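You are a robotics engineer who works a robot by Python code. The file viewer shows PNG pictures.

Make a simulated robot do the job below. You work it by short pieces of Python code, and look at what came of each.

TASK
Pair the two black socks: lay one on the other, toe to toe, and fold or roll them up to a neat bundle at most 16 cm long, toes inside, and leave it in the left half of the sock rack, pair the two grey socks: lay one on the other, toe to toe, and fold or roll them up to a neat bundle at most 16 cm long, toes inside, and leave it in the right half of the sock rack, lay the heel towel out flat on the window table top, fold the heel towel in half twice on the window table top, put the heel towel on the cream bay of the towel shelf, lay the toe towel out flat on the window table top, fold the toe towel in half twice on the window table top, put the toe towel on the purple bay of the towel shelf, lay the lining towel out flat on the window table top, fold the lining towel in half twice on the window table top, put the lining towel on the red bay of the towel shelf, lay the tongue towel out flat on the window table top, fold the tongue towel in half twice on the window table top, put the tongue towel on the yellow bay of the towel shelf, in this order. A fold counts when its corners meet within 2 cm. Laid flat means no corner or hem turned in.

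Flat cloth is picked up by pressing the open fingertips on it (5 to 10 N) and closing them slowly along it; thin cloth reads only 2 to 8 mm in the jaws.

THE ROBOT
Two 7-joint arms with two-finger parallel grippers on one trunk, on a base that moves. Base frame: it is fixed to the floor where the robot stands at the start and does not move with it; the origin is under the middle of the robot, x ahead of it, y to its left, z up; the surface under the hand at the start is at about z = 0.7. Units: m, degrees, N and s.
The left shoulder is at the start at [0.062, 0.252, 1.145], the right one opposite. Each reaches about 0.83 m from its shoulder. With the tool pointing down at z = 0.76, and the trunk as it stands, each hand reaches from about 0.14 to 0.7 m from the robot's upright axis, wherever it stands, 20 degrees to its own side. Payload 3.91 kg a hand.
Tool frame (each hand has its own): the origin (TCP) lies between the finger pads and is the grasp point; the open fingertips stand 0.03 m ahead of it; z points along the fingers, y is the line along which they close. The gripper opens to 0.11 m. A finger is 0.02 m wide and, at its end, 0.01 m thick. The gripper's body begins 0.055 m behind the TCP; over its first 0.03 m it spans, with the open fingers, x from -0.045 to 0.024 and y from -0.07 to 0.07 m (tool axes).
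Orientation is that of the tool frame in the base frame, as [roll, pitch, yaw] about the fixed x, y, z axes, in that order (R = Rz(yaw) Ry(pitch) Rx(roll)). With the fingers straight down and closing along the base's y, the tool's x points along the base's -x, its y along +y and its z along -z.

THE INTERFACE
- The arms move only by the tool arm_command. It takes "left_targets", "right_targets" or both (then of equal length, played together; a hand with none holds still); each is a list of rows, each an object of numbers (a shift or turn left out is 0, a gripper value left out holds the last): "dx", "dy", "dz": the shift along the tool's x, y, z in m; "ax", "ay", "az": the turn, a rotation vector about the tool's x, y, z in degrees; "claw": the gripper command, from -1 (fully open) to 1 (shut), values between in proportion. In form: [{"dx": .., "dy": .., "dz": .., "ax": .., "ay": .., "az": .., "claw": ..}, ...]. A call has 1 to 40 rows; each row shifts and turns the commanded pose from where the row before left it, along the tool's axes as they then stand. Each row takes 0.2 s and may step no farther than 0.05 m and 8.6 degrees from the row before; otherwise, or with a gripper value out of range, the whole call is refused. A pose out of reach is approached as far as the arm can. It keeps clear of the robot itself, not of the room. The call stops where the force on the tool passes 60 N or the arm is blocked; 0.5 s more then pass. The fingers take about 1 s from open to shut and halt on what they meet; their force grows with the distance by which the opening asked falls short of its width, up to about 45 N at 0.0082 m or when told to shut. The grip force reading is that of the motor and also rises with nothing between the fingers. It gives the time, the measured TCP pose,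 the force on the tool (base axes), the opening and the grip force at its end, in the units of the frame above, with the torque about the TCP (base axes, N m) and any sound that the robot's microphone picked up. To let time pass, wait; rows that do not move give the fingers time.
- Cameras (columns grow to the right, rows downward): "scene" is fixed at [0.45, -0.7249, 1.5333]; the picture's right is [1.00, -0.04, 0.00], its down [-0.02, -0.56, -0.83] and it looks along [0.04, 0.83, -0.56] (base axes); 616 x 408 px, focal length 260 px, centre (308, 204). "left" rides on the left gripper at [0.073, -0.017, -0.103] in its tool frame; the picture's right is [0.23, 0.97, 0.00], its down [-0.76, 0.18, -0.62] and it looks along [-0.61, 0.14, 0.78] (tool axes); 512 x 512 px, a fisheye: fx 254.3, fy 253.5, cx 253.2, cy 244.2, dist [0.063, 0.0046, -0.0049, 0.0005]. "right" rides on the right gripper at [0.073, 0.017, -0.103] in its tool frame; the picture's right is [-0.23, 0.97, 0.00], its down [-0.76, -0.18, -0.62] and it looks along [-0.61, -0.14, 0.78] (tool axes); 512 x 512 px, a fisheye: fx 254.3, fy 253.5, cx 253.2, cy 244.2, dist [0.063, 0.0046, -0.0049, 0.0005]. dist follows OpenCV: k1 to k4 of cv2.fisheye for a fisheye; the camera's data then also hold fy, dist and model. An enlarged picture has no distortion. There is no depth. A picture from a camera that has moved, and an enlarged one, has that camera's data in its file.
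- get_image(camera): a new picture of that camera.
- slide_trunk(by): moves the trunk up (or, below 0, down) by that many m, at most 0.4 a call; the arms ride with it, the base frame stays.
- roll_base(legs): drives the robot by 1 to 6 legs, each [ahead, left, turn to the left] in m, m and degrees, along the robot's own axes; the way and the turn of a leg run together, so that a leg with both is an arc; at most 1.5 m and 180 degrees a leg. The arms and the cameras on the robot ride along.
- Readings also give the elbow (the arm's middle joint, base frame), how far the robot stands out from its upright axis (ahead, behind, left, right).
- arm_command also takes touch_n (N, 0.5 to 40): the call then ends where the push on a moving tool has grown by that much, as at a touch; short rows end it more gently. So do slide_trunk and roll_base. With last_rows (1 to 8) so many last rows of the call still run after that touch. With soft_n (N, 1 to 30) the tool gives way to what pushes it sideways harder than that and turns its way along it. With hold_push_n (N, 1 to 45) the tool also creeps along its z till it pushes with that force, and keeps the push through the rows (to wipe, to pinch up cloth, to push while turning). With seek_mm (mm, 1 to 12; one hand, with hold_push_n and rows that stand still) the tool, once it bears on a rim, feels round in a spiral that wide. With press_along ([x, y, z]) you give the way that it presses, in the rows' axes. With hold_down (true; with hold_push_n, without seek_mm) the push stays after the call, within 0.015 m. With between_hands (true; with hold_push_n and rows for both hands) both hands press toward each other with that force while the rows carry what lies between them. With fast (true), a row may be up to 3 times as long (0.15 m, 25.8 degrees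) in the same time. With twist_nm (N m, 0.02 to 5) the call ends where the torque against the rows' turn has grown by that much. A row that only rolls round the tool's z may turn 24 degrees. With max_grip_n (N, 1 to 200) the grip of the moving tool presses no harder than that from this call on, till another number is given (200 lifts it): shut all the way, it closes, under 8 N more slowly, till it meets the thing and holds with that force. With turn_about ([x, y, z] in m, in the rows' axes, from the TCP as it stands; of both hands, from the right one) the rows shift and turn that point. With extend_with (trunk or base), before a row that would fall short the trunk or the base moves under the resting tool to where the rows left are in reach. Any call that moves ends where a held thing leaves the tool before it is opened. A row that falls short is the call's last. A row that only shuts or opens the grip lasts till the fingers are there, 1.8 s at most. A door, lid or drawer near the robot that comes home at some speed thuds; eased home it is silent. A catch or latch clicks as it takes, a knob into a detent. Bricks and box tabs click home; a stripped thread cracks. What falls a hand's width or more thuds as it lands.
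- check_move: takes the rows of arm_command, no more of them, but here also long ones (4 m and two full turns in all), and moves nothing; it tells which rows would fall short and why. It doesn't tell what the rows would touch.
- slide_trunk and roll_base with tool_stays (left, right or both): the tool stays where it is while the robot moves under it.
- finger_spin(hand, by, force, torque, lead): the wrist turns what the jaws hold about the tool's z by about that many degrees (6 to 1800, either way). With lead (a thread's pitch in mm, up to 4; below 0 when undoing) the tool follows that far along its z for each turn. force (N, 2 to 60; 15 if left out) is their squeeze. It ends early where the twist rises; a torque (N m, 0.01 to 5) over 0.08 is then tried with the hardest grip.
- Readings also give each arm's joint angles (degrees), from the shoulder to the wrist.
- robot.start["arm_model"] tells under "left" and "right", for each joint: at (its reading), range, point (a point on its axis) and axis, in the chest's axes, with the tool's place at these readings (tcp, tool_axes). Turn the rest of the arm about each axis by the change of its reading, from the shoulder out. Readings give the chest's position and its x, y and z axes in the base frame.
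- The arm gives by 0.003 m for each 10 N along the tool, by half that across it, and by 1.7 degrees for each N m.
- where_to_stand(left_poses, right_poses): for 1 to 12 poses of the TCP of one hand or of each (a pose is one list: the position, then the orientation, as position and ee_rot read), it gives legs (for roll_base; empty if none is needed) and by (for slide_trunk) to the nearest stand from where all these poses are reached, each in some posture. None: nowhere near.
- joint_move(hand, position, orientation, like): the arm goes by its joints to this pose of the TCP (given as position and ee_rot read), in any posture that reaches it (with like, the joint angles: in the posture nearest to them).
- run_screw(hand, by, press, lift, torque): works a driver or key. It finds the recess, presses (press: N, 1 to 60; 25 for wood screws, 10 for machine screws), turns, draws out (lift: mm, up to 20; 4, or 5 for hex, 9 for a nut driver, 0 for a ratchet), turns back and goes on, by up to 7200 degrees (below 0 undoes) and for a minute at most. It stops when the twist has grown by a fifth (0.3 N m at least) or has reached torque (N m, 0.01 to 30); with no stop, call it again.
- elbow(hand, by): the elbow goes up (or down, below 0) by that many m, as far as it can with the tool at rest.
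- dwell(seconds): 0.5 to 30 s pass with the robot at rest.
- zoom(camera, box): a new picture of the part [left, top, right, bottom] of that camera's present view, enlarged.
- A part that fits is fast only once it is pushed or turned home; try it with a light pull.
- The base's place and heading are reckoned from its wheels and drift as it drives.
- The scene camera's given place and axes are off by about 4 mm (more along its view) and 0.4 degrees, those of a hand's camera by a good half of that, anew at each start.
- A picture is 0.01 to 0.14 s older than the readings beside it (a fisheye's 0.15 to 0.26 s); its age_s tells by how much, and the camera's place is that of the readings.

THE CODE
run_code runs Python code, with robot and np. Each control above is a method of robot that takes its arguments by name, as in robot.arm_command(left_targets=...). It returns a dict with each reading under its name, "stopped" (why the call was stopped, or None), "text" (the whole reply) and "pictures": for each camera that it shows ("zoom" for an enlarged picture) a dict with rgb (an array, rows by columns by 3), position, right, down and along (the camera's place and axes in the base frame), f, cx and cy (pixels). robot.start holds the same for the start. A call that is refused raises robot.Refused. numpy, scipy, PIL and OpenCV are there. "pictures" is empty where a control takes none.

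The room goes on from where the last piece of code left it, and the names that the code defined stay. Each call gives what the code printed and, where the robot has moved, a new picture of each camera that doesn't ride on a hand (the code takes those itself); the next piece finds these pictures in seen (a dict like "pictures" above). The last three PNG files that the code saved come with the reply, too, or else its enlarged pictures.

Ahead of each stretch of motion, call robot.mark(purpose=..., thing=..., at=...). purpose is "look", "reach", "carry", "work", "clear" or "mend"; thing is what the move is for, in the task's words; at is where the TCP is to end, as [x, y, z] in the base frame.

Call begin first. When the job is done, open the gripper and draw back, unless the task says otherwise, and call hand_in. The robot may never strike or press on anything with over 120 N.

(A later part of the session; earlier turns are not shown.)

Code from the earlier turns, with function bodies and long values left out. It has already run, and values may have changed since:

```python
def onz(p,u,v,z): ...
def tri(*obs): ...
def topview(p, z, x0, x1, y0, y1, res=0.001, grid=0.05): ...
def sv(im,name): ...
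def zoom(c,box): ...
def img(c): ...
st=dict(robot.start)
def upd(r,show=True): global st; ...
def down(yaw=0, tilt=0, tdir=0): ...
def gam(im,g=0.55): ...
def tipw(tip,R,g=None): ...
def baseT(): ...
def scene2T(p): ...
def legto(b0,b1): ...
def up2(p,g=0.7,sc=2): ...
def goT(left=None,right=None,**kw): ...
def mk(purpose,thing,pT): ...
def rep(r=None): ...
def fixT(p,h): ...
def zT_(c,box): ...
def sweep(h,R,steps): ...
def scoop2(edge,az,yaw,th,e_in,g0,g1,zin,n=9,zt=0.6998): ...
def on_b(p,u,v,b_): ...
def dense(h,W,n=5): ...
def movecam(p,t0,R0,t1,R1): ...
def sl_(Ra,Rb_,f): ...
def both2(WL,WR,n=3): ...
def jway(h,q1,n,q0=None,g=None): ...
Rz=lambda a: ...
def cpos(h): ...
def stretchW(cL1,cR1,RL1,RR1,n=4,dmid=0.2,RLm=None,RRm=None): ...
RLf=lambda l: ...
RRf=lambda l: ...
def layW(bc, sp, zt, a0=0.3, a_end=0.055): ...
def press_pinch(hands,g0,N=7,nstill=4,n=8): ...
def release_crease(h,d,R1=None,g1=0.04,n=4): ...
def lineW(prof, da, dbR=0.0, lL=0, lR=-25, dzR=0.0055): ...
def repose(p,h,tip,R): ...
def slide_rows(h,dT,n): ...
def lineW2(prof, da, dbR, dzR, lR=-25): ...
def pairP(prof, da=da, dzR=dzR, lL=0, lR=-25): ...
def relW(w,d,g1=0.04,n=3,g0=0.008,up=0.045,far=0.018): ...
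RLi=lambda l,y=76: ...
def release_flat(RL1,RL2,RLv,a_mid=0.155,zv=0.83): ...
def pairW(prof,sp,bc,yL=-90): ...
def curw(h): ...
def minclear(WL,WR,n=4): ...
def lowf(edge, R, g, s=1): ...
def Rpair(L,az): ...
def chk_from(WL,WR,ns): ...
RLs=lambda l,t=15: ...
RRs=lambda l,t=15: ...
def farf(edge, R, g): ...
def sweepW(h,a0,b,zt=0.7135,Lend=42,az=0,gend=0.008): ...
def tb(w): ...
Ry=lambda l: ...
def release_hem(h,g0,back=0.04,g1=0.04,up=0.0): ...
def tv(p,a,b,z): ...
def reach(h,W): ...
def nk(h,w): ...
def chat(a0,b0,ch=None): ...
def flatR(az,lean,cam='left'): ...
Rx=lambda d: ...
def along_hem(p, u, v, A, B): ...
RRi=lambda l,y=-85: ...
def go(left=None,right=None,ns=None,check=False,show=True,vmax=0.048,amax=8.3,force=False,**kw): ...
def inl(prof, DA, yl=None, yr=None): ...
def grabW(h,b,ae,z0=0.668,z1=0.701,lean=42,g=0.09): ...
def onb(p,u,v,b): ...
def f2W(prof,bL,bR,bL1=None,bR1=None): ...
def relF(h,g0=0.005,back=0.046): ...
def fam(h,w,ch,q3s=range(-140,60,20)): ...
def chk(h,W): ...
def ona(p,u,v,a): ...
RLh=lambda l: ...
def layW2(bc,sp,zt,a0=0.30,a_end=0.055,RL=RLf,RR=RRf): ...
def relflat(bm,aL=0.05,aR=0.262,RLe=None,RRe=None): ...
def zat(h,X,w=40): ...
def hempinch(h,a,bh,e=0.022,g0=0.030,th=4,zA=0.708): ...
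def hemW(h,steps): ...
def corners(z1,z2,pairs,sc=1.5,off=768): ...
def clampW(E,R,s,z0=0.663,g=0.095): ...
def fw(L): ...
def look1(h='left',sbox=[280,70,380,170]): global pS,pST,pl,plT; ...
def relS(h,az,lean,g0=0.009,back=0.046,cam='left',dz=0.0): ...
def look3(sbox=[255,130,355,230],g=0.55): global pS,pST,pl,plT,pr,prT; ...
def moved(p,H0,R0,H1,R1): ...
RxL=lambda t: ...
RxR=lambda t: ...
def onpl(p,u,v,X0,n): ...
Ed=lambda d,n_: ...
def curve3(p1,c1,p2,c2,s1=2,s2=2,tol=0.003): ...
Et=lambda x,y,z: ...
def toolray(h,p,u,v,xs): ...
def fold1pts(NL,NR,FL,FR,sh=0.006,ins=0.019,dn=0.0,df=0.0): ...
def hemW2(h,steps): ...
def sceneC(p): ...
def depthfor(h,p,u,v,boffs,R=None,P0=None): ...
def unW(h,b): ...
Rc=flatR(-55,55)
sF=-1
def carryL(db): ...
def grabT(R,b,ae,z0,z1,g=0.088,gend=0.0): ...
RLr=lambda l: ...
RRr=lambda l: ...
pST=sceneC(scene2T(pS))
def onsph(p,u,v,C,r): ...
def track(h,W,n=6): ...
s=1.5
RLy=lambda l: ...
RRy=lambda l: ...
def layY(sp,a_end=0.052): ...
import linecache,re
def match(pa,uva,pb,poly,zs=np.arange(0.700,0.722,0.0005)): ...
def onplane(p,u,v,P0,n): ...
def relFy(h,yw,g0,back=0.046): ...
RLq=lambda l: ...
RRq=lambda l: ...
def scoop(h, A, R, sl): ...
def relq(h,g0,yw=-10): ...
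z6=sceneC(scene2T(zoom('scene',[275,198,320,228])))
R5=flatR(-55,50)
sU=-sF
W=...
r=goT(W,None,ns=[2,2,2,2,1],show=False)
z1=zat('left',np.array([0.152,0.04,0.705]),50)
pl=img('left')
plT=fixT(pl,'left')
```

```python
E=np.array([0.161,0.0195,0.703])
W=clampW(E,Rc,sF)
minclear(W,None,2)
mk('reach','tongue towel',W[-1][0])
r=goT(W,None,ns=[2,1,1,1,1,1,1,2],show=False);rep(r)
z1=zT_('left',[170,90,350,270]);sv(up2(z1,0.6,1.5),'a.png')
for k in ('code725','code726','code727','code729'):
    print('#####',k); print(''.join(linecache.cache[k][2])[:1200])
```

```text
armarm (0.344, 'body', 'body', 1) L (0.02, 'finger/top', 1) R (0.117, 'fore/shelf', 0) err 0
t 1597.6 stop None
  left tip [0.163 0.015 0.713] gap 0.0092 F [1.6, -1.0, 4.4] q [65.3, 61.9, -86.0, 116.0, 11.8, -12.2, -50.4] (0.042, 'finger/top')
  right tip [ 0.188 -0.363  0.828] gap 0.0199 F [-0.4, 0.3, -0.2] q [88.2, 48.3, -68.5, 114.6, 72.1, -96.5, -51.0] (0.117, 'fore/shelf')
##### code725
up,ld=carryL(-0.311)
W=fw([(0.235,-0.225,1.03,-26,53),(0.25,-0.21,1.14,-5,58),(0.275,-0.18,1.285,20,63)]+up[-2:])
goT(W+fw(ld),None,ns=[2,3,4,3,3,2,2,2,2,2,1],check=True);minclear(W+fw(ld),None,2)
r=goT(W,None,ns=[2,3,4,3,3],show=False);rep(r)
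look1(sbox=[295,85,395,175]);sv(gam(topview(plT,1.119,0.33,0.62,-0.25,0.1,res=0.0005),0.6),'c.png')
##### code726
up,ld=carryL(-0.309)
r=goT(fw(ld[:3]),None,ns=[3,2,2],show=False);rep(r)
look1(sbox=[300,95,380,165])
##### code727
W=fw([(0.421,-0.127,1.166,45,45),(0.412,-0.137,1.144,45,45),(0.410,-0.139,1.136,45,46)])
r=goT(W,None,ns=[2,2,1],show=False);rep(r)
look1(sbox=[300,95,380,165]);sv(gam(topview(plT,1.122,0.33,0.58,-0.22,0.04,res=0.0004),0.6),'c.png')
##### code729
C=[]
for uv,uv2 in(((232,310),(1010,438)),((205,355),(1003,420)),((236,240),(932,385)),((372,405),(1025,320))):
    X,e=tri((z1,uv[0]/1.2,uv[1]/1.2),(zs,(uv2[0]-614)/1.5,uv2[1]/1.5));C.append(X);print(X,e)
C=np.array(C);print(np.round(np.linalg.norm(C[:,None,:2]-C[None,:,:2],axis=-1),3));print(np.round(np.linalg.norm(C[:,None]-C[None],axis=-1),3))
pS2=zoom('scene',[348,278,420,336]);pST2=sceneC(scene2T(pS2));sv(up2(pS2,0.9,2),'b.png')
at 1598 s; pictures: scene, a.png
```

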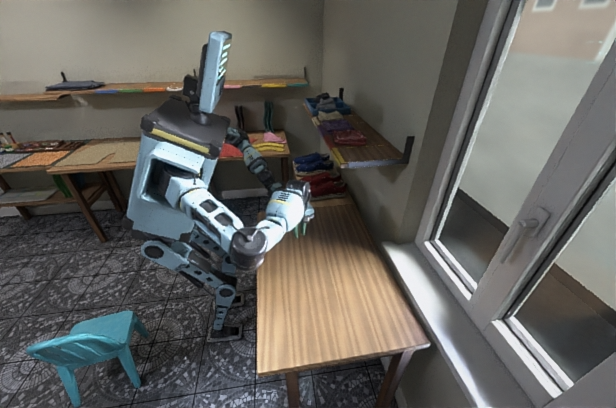

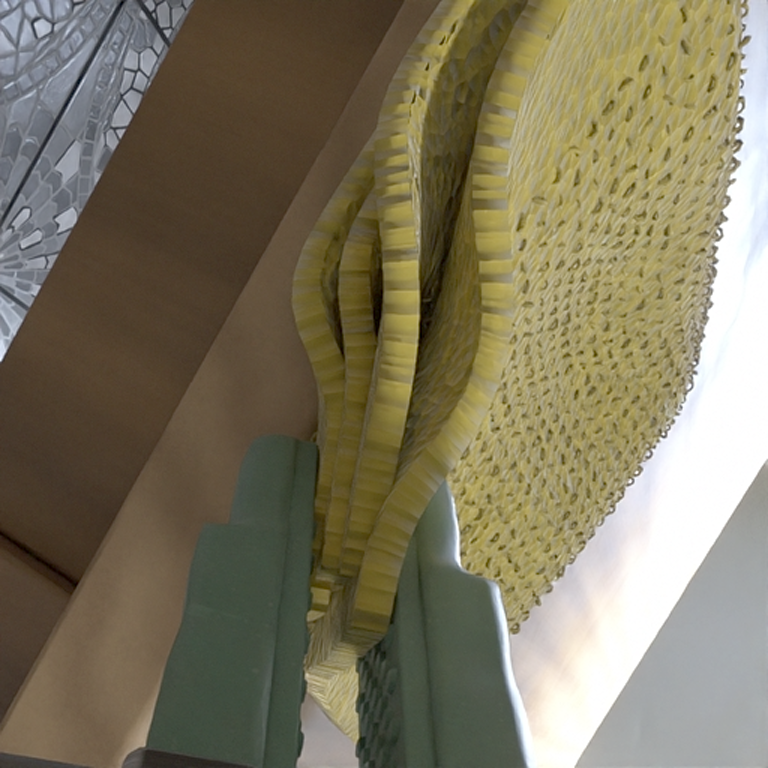

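```python
W=fw([(0.178,-0.007,0.755,-55,52),(0.205,-0.035,0.87,-50,48),(0.225,-0.035,0.95,-38,51)])
minclear(W,None,2)
mk('carry','tongue towel',(0.39,-0.314,1.155))
r=goT(W,None,ns=[2,3,2],show=False);rep(r)
look3([120,250,330,408],g=0.7)
print({k:v for k,v in st.items() if 'stand' in k or 'out' in k})
sv(gam(topview(sceneC(pST),0.0,-0.8,0.1,-1.1,-0.1,res=0.0015),0.7),'c.png')
```

```text
armarm (0.265, 'finger', 'body', 4) L (0.044, 'finger/top', 0) R (0.117, 'fore/shelf', 0) err 0
t 1599.5 stop None
  left tip [ 0.223 -0.032  0.948] gap 0.0092 F [-0.9, -0.2, -0.5] q [101.4, 55.1, -82.0, 137.0, 41.0, -58.3, -36.2] (0.142, 'body/shelf')
  right tip [ 0.188 -0.363  0.828] gap 0.0199 F [-0.7, 0.7, 0.3] q [88.1, 48.3, -68.5, 114.6, 72.0, -96.5, -51.0] (0.117, 'fore/shelf')
{'stands out': [0.514, 0.293, 0.575, 0.555], "left joints allow a turn about the tool's z of": [190.0, -280.0], "right joints allow a turn about the tool's z of": [230.0, -120.0], 'left hand out of reach, approached as far as the arm can': "row 7 (row 7: the arm would meet the robot's body; short by 0.004 m and 1.0 degrees)", 'right hand out of reach, approached as far as the arm can': 'row 5 (row 5: the arm is stretched; short by 0.0 m and 0.0 degrees)'}
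at 1600 s; pictures: scene, a.png, b.png, c.png
```

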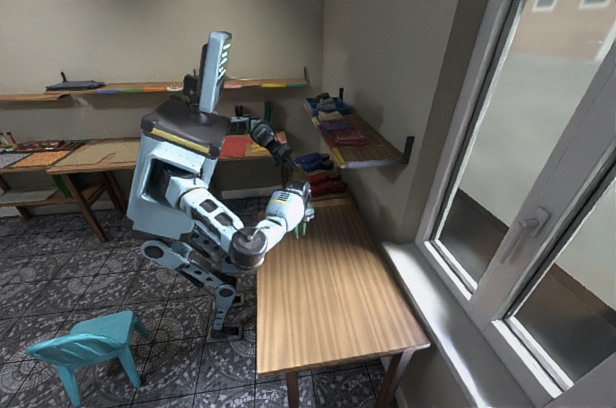

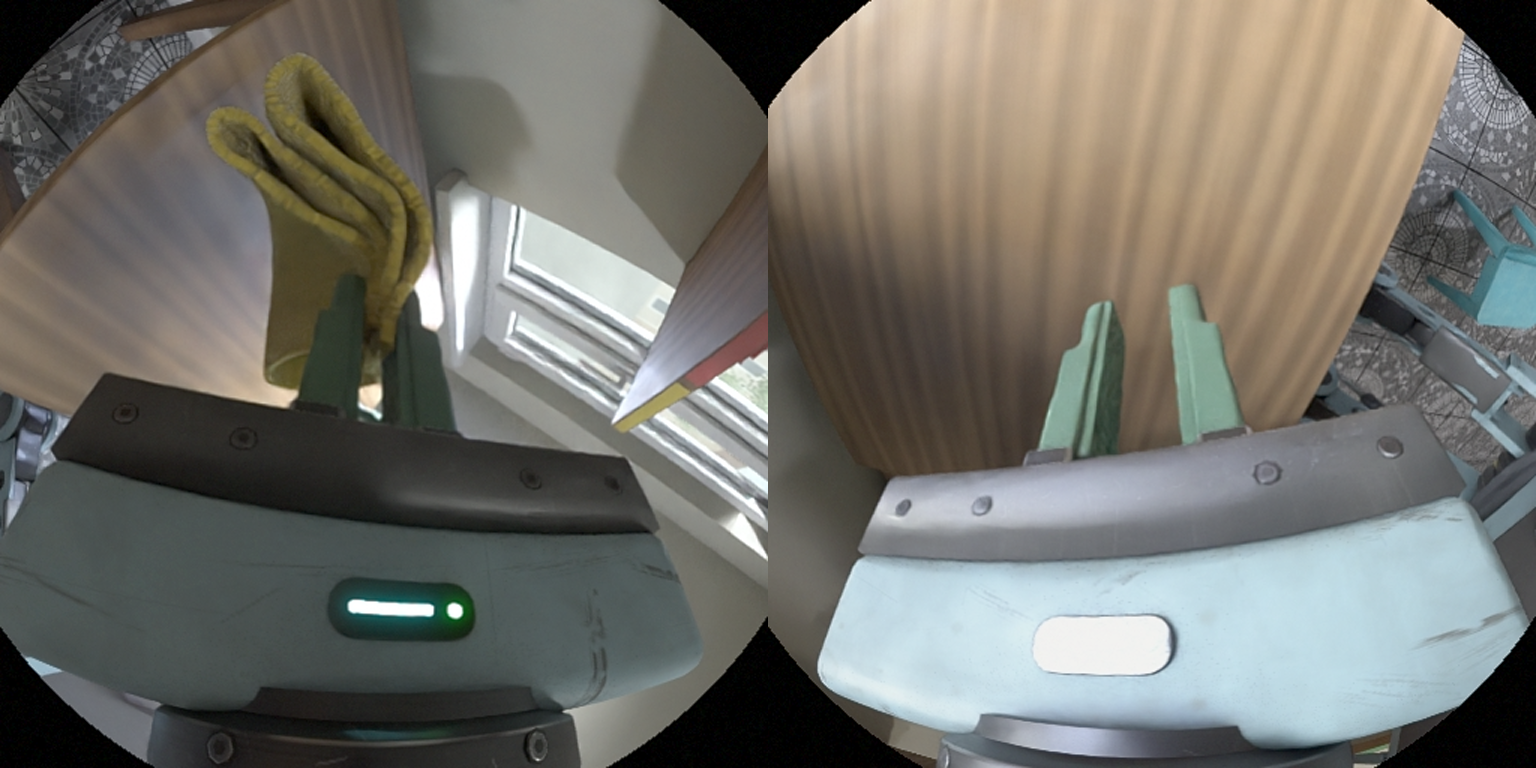

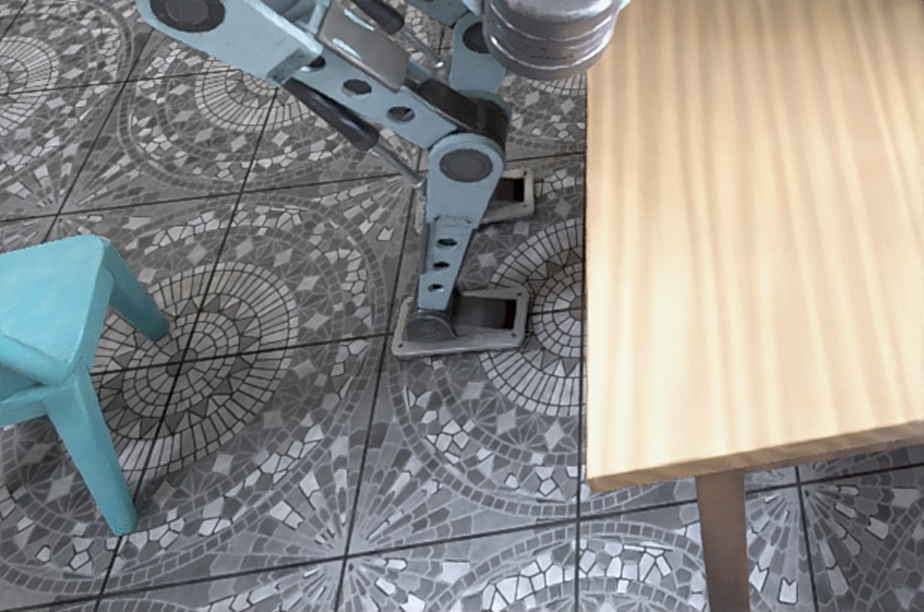

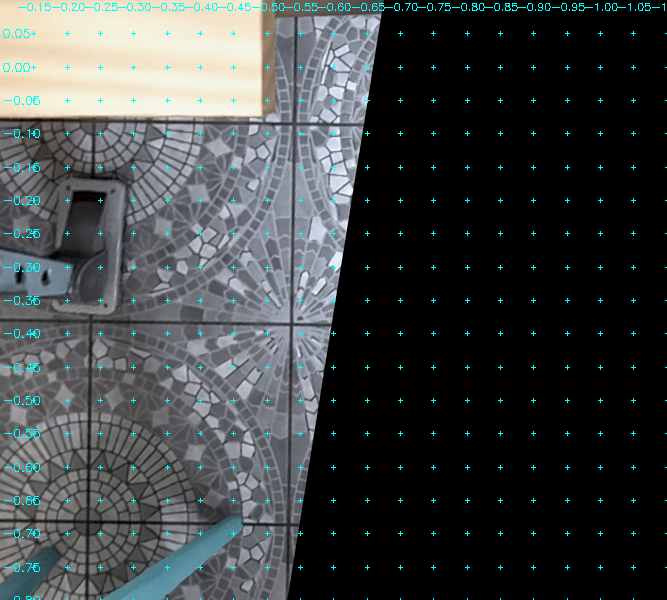

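```python
b0=baseT();print(b0)
for bT in(-0.43,-0.46):
    d=b0[1]-bT
    up,ld=carryL(-0.466+d)
    W=fw([(0.235,-0.225-0.155+d+(bT+0.469),1.03,-26,53),(0.25,-0.365+d+(bT+0.469)*0.7,1.14,-5,58),(0.275,-0.335+d+(bT+0.469)*0.3,1.285,20,63)]+up[-2:])
    print(bT,[ (w[0]+0.03*w[1].apply([0,0,1])).round(3).tolist() for w in W[:3]])
    goT(W+fw(ld),None,ns=[2,3,4,3,3,2,2,2,2,2,1],check=True);minclear(W+fw(ld),None,2)
```

```text
[np.float64(-0.2624151389869598), np.float64(-0.13428464201846702), np.float64(-0.40000000000000124)]
-0.43 [[0.235, -0.045, 1.03], [0.25, -0.042, 1.14], [0.275, -0.028, 1.285]]
[2, 3, 4, 3, 3, 2, 2, 2, 2, 2, 1] left hand would fall short: row 15 (row 15: the arm is stretched; short by 0.008 m and 1.0 degrees; another posture of the arm reaches the last pose; with extend_with the robot looks for a place from which the rows are in reach)
armarm (0.249, 'fore', 'fore', 21) L (0.029, 'finger/shelf', 21) R (0.117, 'fore/shelf', 0) err 5.386
-0.46 [[0.235, -0.045, 1.03], [0.25, -0.033, 1.14], [0.275, -0.007, 1.285]]
[2, 3, 4, 3, 3, 2, 2, 2, 2, 2, 1] every row is in reach
armarm (0.257, 'body', 'fore', 1) L (0.016, 'finger/shelf', 21) R (0.117, 'fore/shelf', 0) err 0
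at 1600 s; pictures: scene
```

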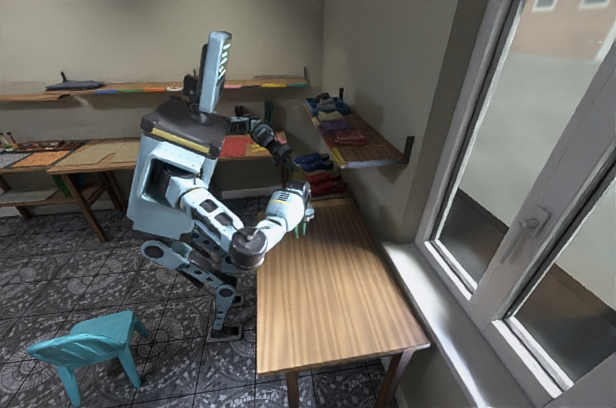

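```python
leg=legto(baseT(),[-0.263,-0.465,-1.0]);print(leg)
r=upd(robot.roll_base(legs=[leg]),False);rep(r);print(baseT(), r['stopped'])
look3([255,130,375,250],g=0.7)
```

```text
[0.0034555482293063622, -0.33069933287914915, -0.5999999999999988]
t 1603.6 stop None
  left tip [ 0.222 -0.37   0.947] gap 0.0092 F [-0.2, -0.7, -0.6] q [101.1, 55.1, -82.0, 137.1, 40.6, -58.2, -35.8] (0.143, 'body/shelf')
  right tip [ 0.183 -0.701  0.829] gap 0.0199 F [0.0, 0.0, 0.4] q [88.1, 48.3, -68.5, 114.6, 72.0, -96.4, -51.1] (0.158, 'finger/top')
[np.float64(-0.2617551714731311), np.float64(-0.46273679141451024), np.float64(-1.3000000000000007)] None
at 1604 s; pictures: scene, a.png, b.png
```

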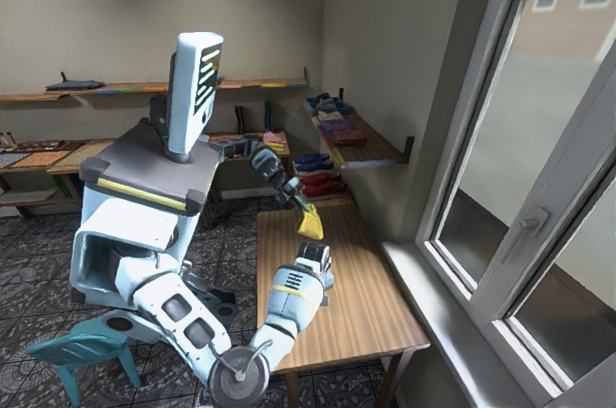

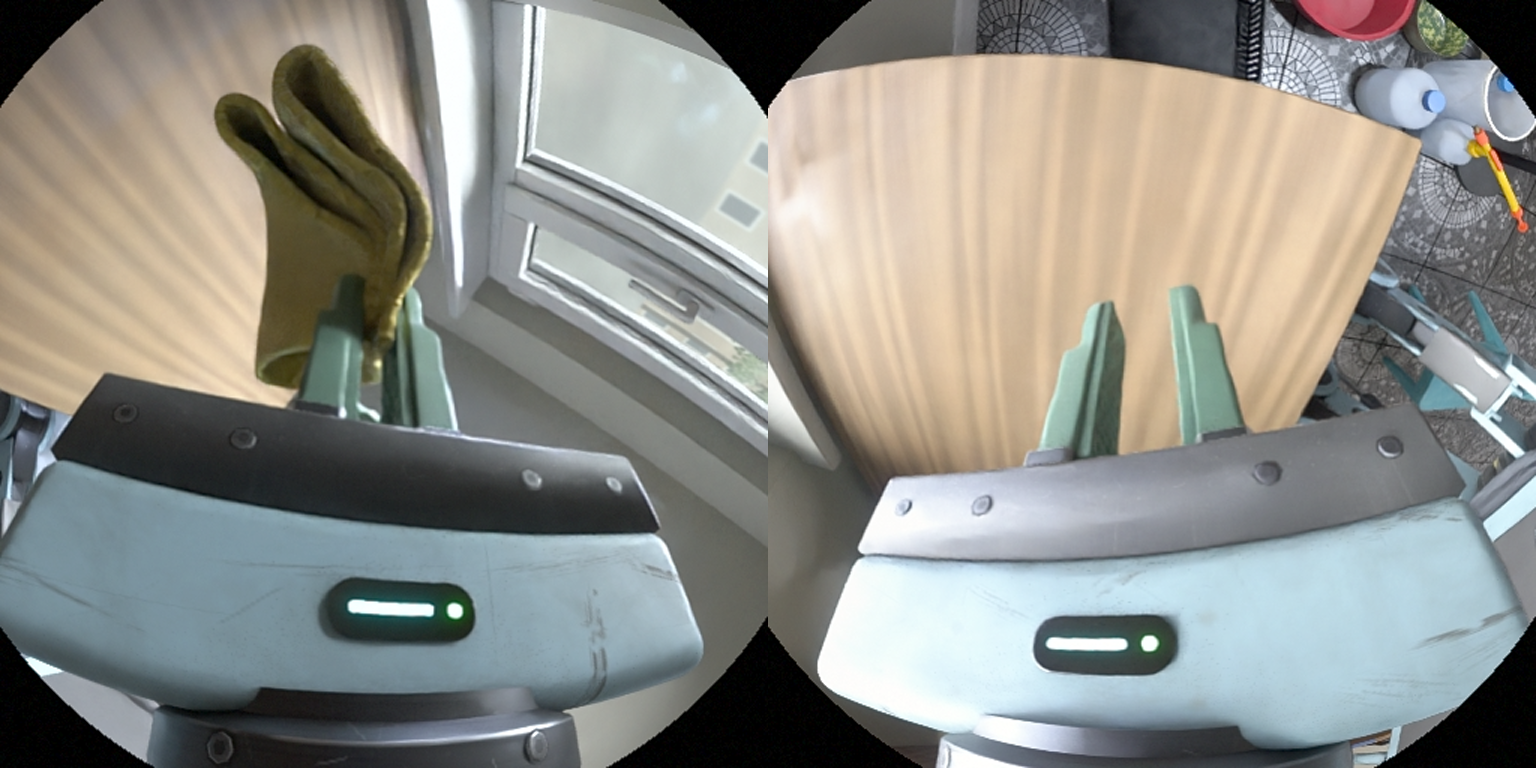

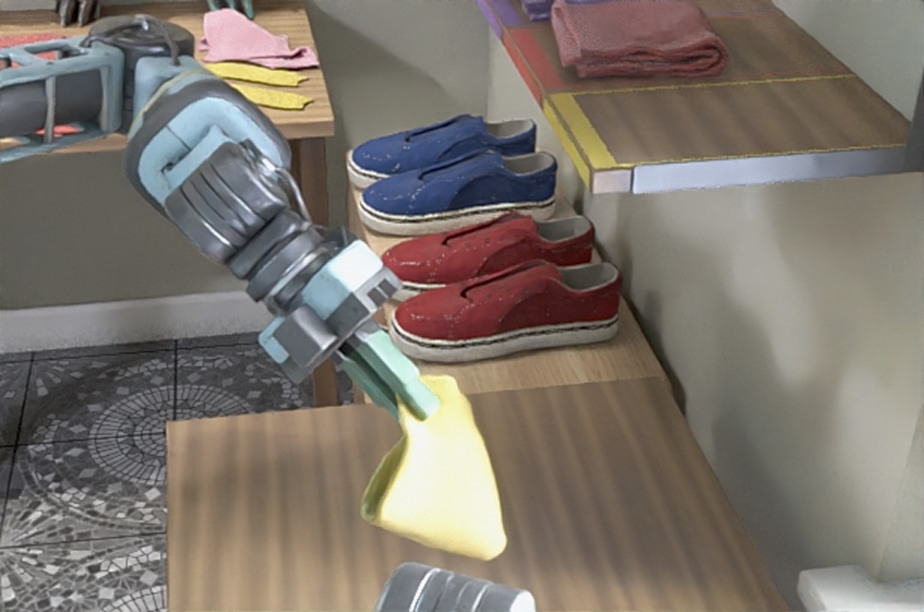

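```python
up,ld=carryL(-0.466)
W=fw([(0.235,-0.375,1.03,-26,53),(0.25,-0.363,1.14,-5,58),(0.275,-0.335,1.285,20,63)]+up[-2:])
goT(W+fw(ld),None,ns=[2,3,4,3,3,2,2,2,2,2,1],check=True);minclear(W+fw(ld),None,2)
mk('carry','tongue towel',fw(ld)[-1][0])
r=goT(W,None,ns=[2,3,4,3,3],show=False);rep(r)
look1(sbox=[295,85,425,185]);sv(gam(topview(plT,1.119,0.33,0.62,-0.40,-0.05,res=0.0005),0.6),'c.png')
```

```text
[2, 3, 4, 3, 3, 2, 2, 2, 2, 2, 1] every row is in reach
armarm (0.267, 'body', 'fore', 0) L (0.016, 'finger/shelf', 21) R (0.158, 'finger/top', 0) err 0
t 1607.9 stop None
  left tip [ 0.47  -0.245  1.301] gap 0.0091 F [0.3, -0.2, 0.7] q [146.5, 0.5, -91.8, 28.7, 53.6, -95.2, -27.2] (0.135, 'body/wall')
  right tip [ 0.184 -0.699  0.83 ] gap 0.0199 F [0.2, -0.8, -1.0] q [88.0, 48.3, -68.6, 114.5, 71.9, -96.4, -51.1] (0.158, 'finger/top')
at 1609 s; pictures: scene, a.png, b.png, c.png
```

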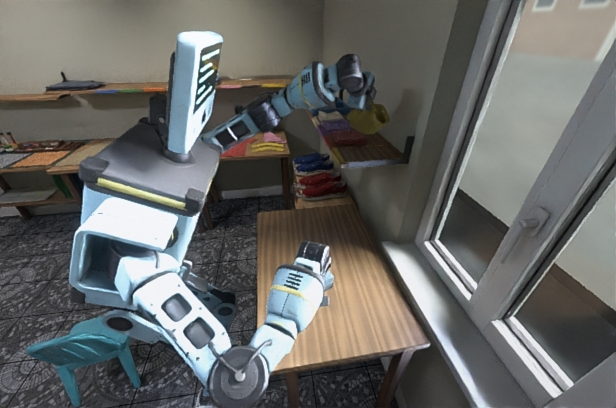

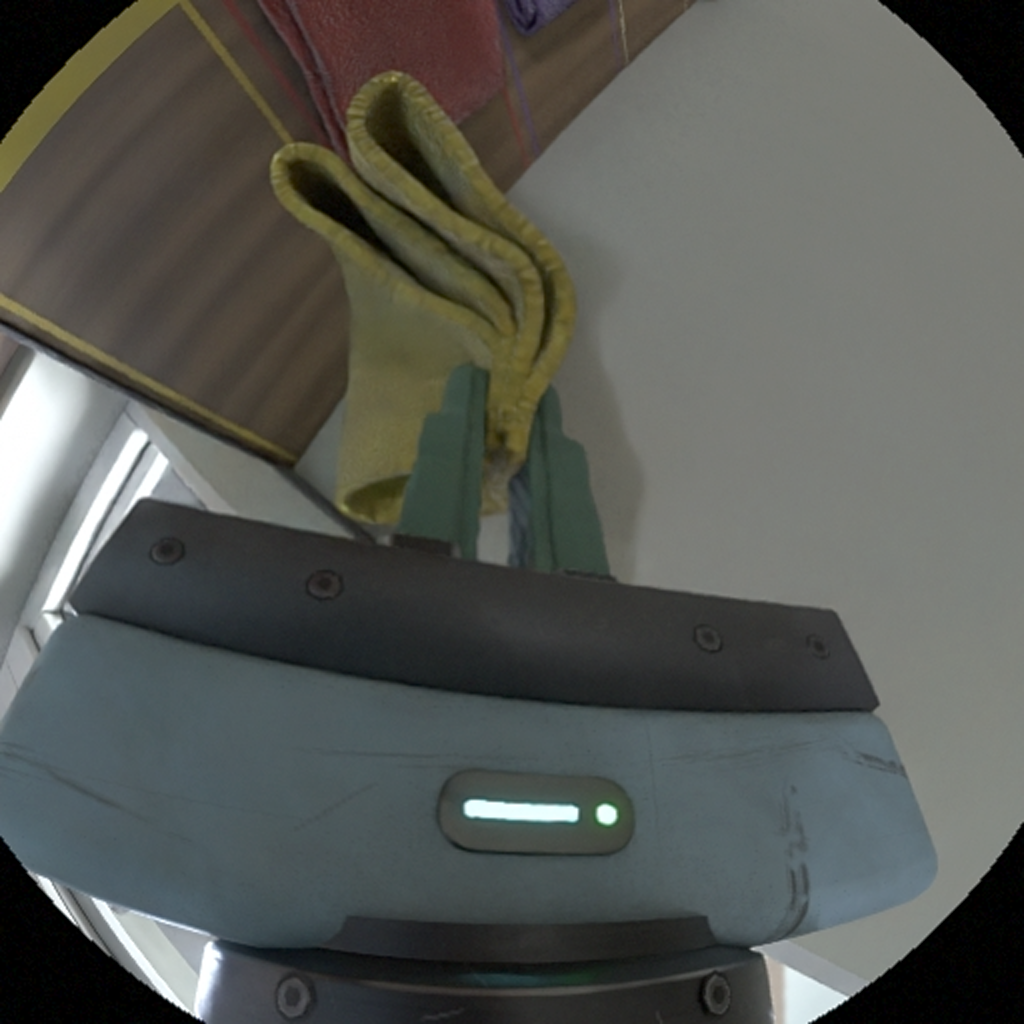

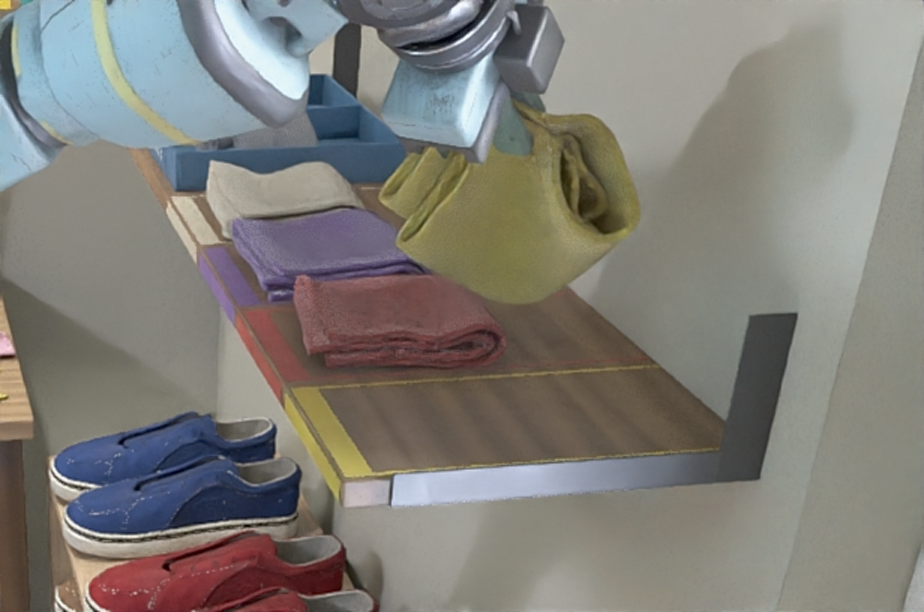

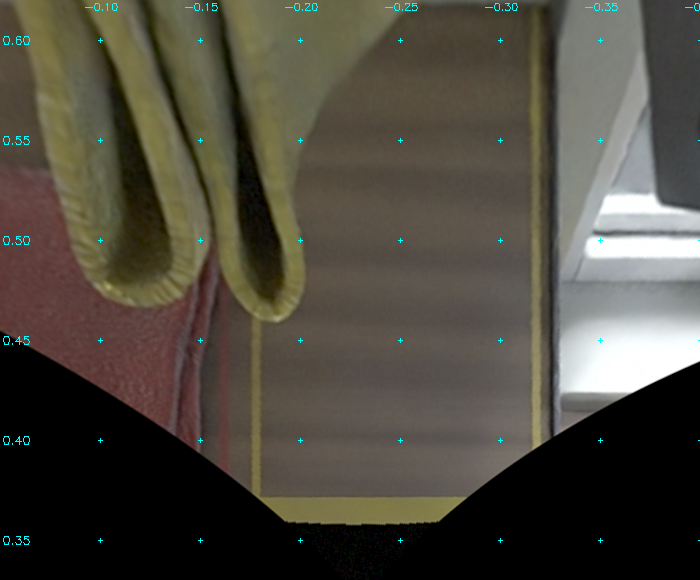

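```python
up,ld=carryL(-0.4545)
goT(fw(ld),None,ns=[3,2,2,2,2,1],check=True)
r=goT(fw(ld[:3]),None,ns=[3,2,2],show=False);rep(r)
look1(sbox=[315,105,405,175]);sv(gam(topview(plT,1.122,0.33,0.62,-0.36,-0.1,res=0.0004),0.6),'c.png')
```

```text
[3, 2, 2, 2, 2, 1] every row is in reach
t 1610.5 stop None
  left tip [ 0.438 -0.259  1.195] gap 0.0091 F [1.1, -0.3, -0.5] q [139.4, 14.2, -88.4, 59.2, 58.1, -104.4, -9.2] (0.079, 'finger/shelf')
  right tip [ 0.184 -0.701  0.828] gap 0.0199 F [0.1, 0.2, -0.4] q [88.2, 48.3, -68.5, 114.6, 72.1, -96.5, -51.0] (0.157, 'finger/top')
at 1611 s; pictures: scene, a.png, b.png, c.png
```

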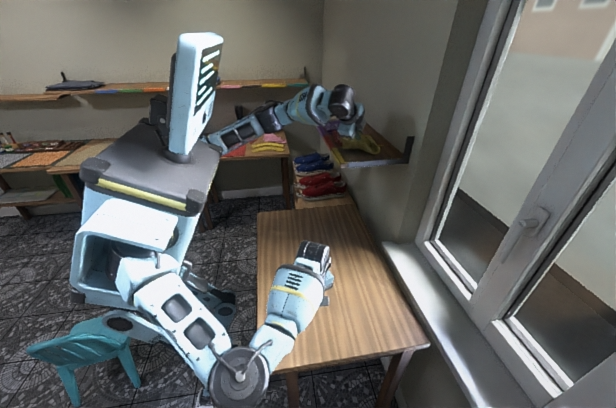

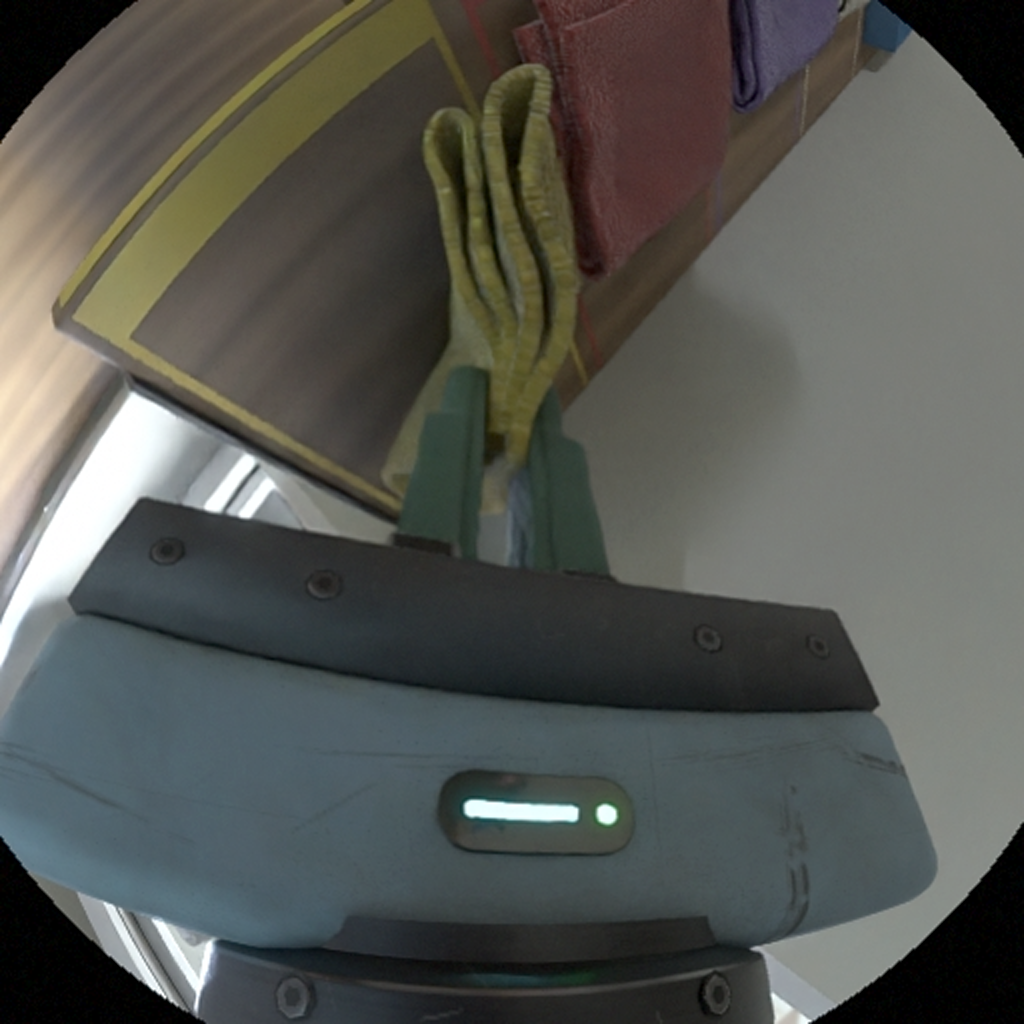

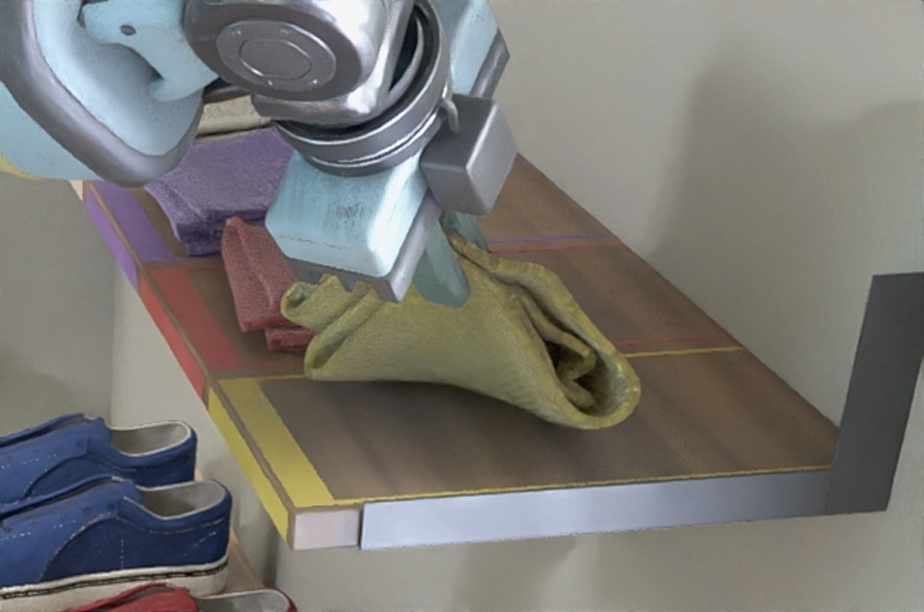

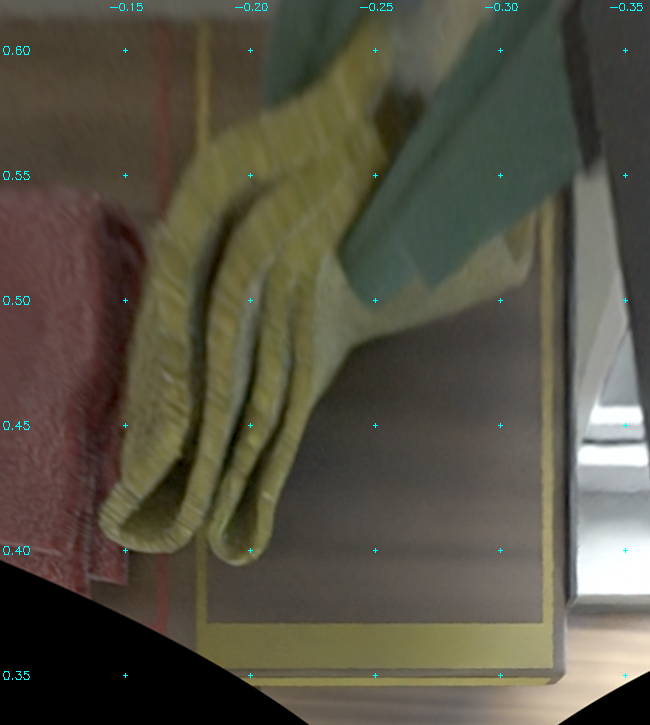

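```python
W=fw([(0.423,-0.272,1.166,45,46),(0.414,-0.282,1.145,45,47),(0.412,-0.284,1.138,45,48)])
minclear(W,None,2); goT(W,None,ns=[2,2,1],check=True)
r=goT(W,None,ns=[2,2,1],show=False);rep(r)
look1(sbox=[315,115,405,185]);sv(gam(topview(plT,1.122,0.33,0.62,-0.36,-0.1,res=0.0004),0.6),'c.png')
```

```text
armarm (0.3, 'fore', 'fore', 5) L (0.019, 'finger/shelf', 5) R (0.157, 'finger/top', 0) err 0
[2, 2, 1] every row is in reach
t 1612.3 stop None
  left tip [ 0.413 -0.284  1.139] gap 0.0091 F [-1.2, 0.5, 1.7] q [134.5, 16.9, -88.9, 74.2, 55.7, -107.7, 2.5] (0.022, 'finger/shelf')
  right tip [ 0.183 -0.7    0.828] gap 0.0199 F [-0.7, 0.8, -0.5] q [88.3, 48.3, -68.4, 114.7, 72.1, -96.6, -51.0] (0.159, 'finger/top')
at 1612 s; pictures: scene, a.png, b.png, c.png
```

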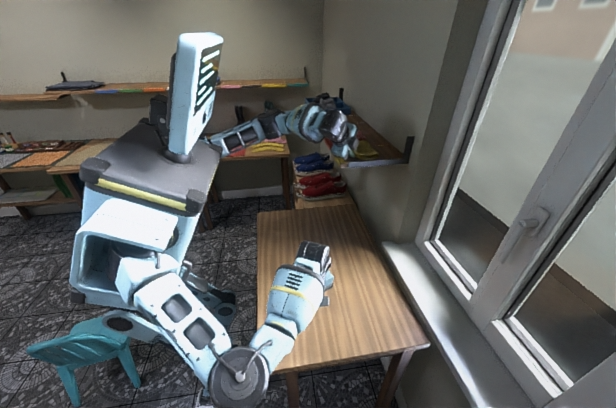

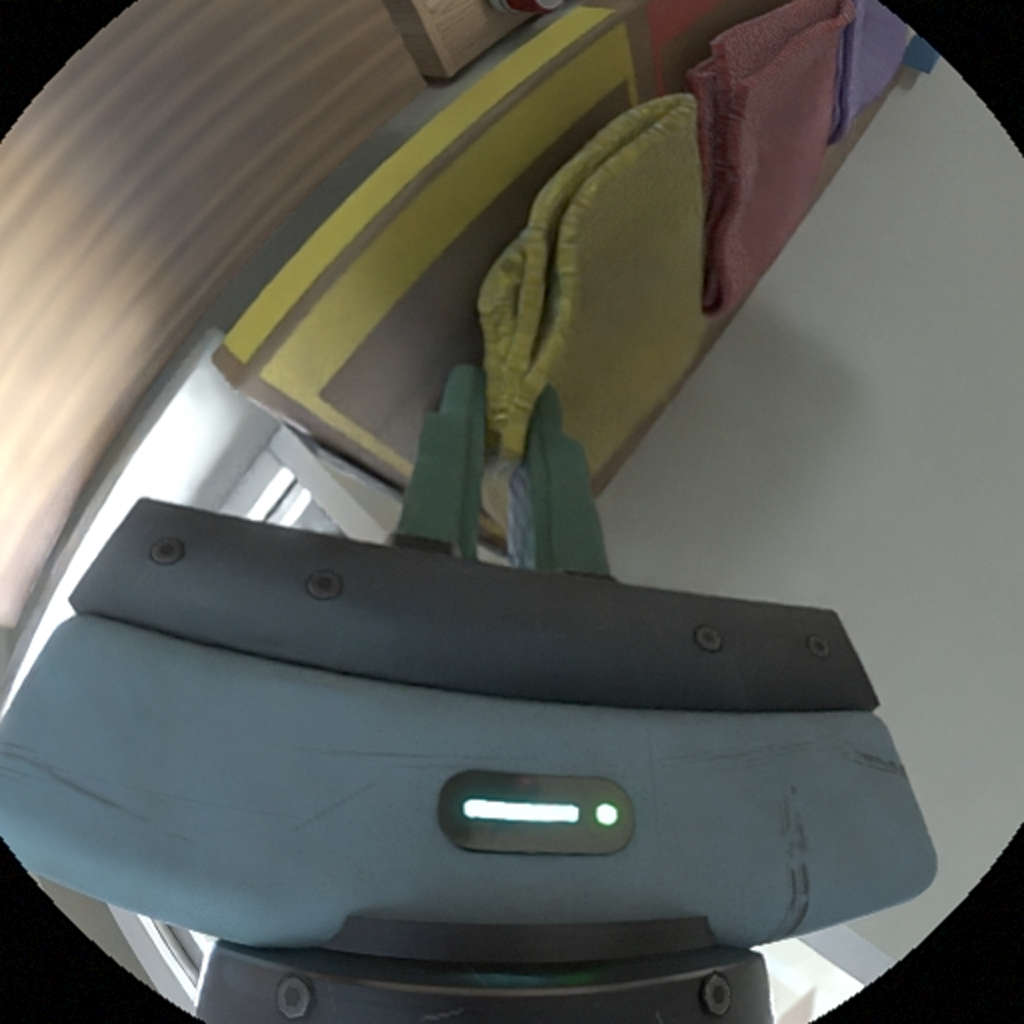

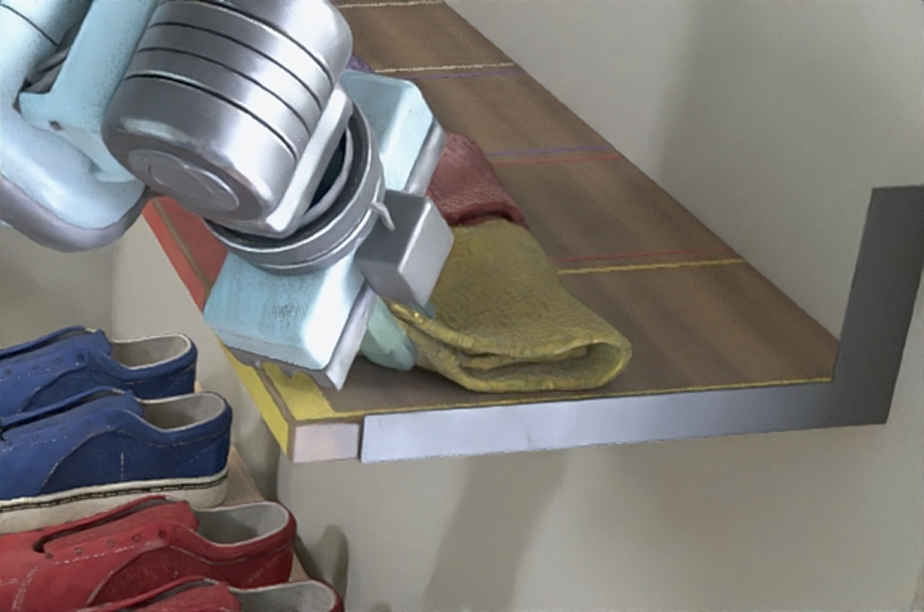

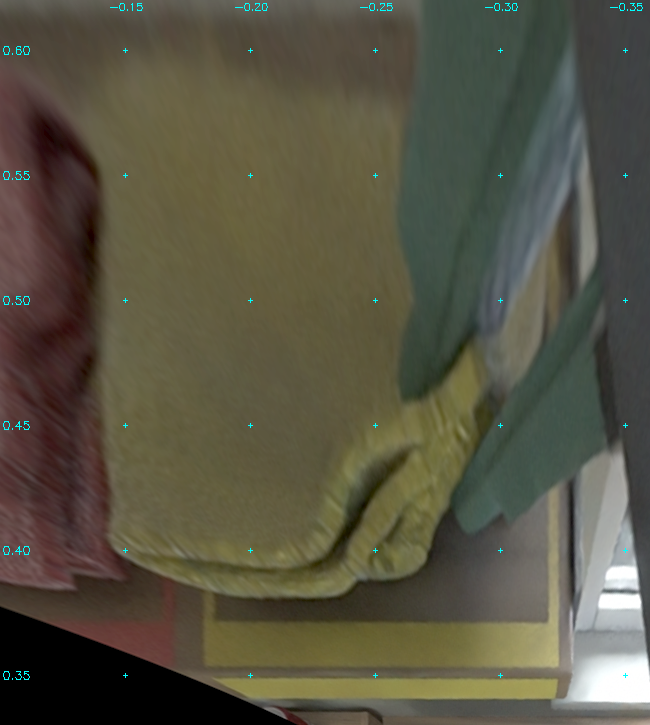

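```python
zs=sceneC(scene2T(zoom('scene',[315,115,405,185])))
f=lambda u,v,z:onz(zs,u/1.5,v/1.5,z).round(3)
print('right hem',f(480,392,1.119),f(595,390,1.119),'right line',f(500,403,1.119),f(700,387,1.119),'left line',f(600,270,1.119),'left top',f(527,226,1.14),f(527,226,1.135))
print('left crease front',tri((plT,690/2,97/2),(zs,445/1.5,228/1.5)))
print('cam',[onz(plT,692/2,98/2,z_).round(3) for z_ in(1.13,1.14,1.145)],[onz(plT,640/2,108/2,z_).round(3) for z_ in(1.122,1.13)])
```

```text
right hem [ 0.445 -0.298  1.119] [ 0.496 -0.304  1.119] right line [ 0.45  -0.31   1.119] [ 0.543 -0.308  1.119] left line [ 0.55  -0.17   1.119] left top [ 0.514 -0.16   1.14 ] [ 0.519 -0.148  1.135]
left crease front (array([0.5272, 0.0183, 1.0489]), [0.0251, 0.0251])
cam [array([ 0.392, -0.16 ,  1.13 ]), array([ 0.38 , -0.177,  1.14 ]), array([ 0.374, -0.186,  1.145])] [array([ 0.387, -0.181,  1.122]), array([ 0.378, -0.191,  1.13 ])]
at 1612 s; pictures: 3322_zoom.png
```

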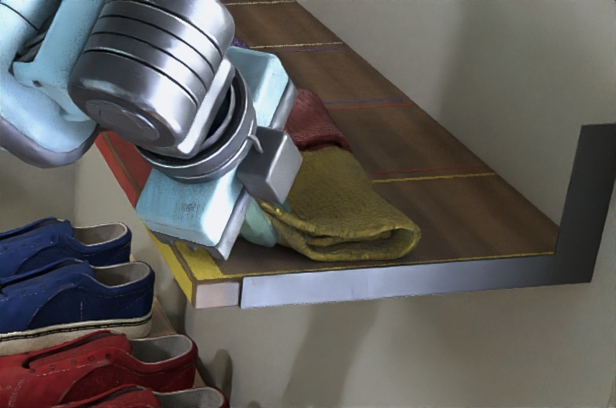

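```python
r=goT(fw([(0.413,-0.287,1.138,45,48)]),None,ns=[1],show=False)
W=relS('left',45,46,back=0.052,dz=0.0)
minclear(W,None,2); goT(W,None,ns=[1,1,2,1,2],check=True)
mk('clear','tongue towel',W[-1][0])
r=goT(W,None,ns=[1,1,2,1,2],show=False);rep(r)
look1(sbox=[315,115,405,185]);sv(gam(topview(plT,1.125,0.33,0.62,-0.36,-0.1,res=0.0004),0.6),'c.png')
```

```text
armarm (0.276, 'body', 'fore', 7) L (0.02, 'finger/shelf', 0) R (0.159, 'finger/top', 0) err 0
[1, 1, 2, 1, 2] every row is in reach
t 1614.6 stop None
  left tip [ 0.37  -0.33   1.203] gap 0.0499 F [0.2, -0.2, 0.8] q [149.7, 10.8, -100.4, 73.1, 73.6, -106.7, 7.2] (0.087, 'finger/shelf')
  right tip [ 0.183 -0.7    0.828] gap 0.0199 F [-0.1, -0.3, -0.6] q [88.1, 48.3, -68.5, 114.6, 72.0, -96.5, -51.1] (0.157, 'finger/top')
at 1615 s; pictures: scene, a.png, b.png, c.png
```

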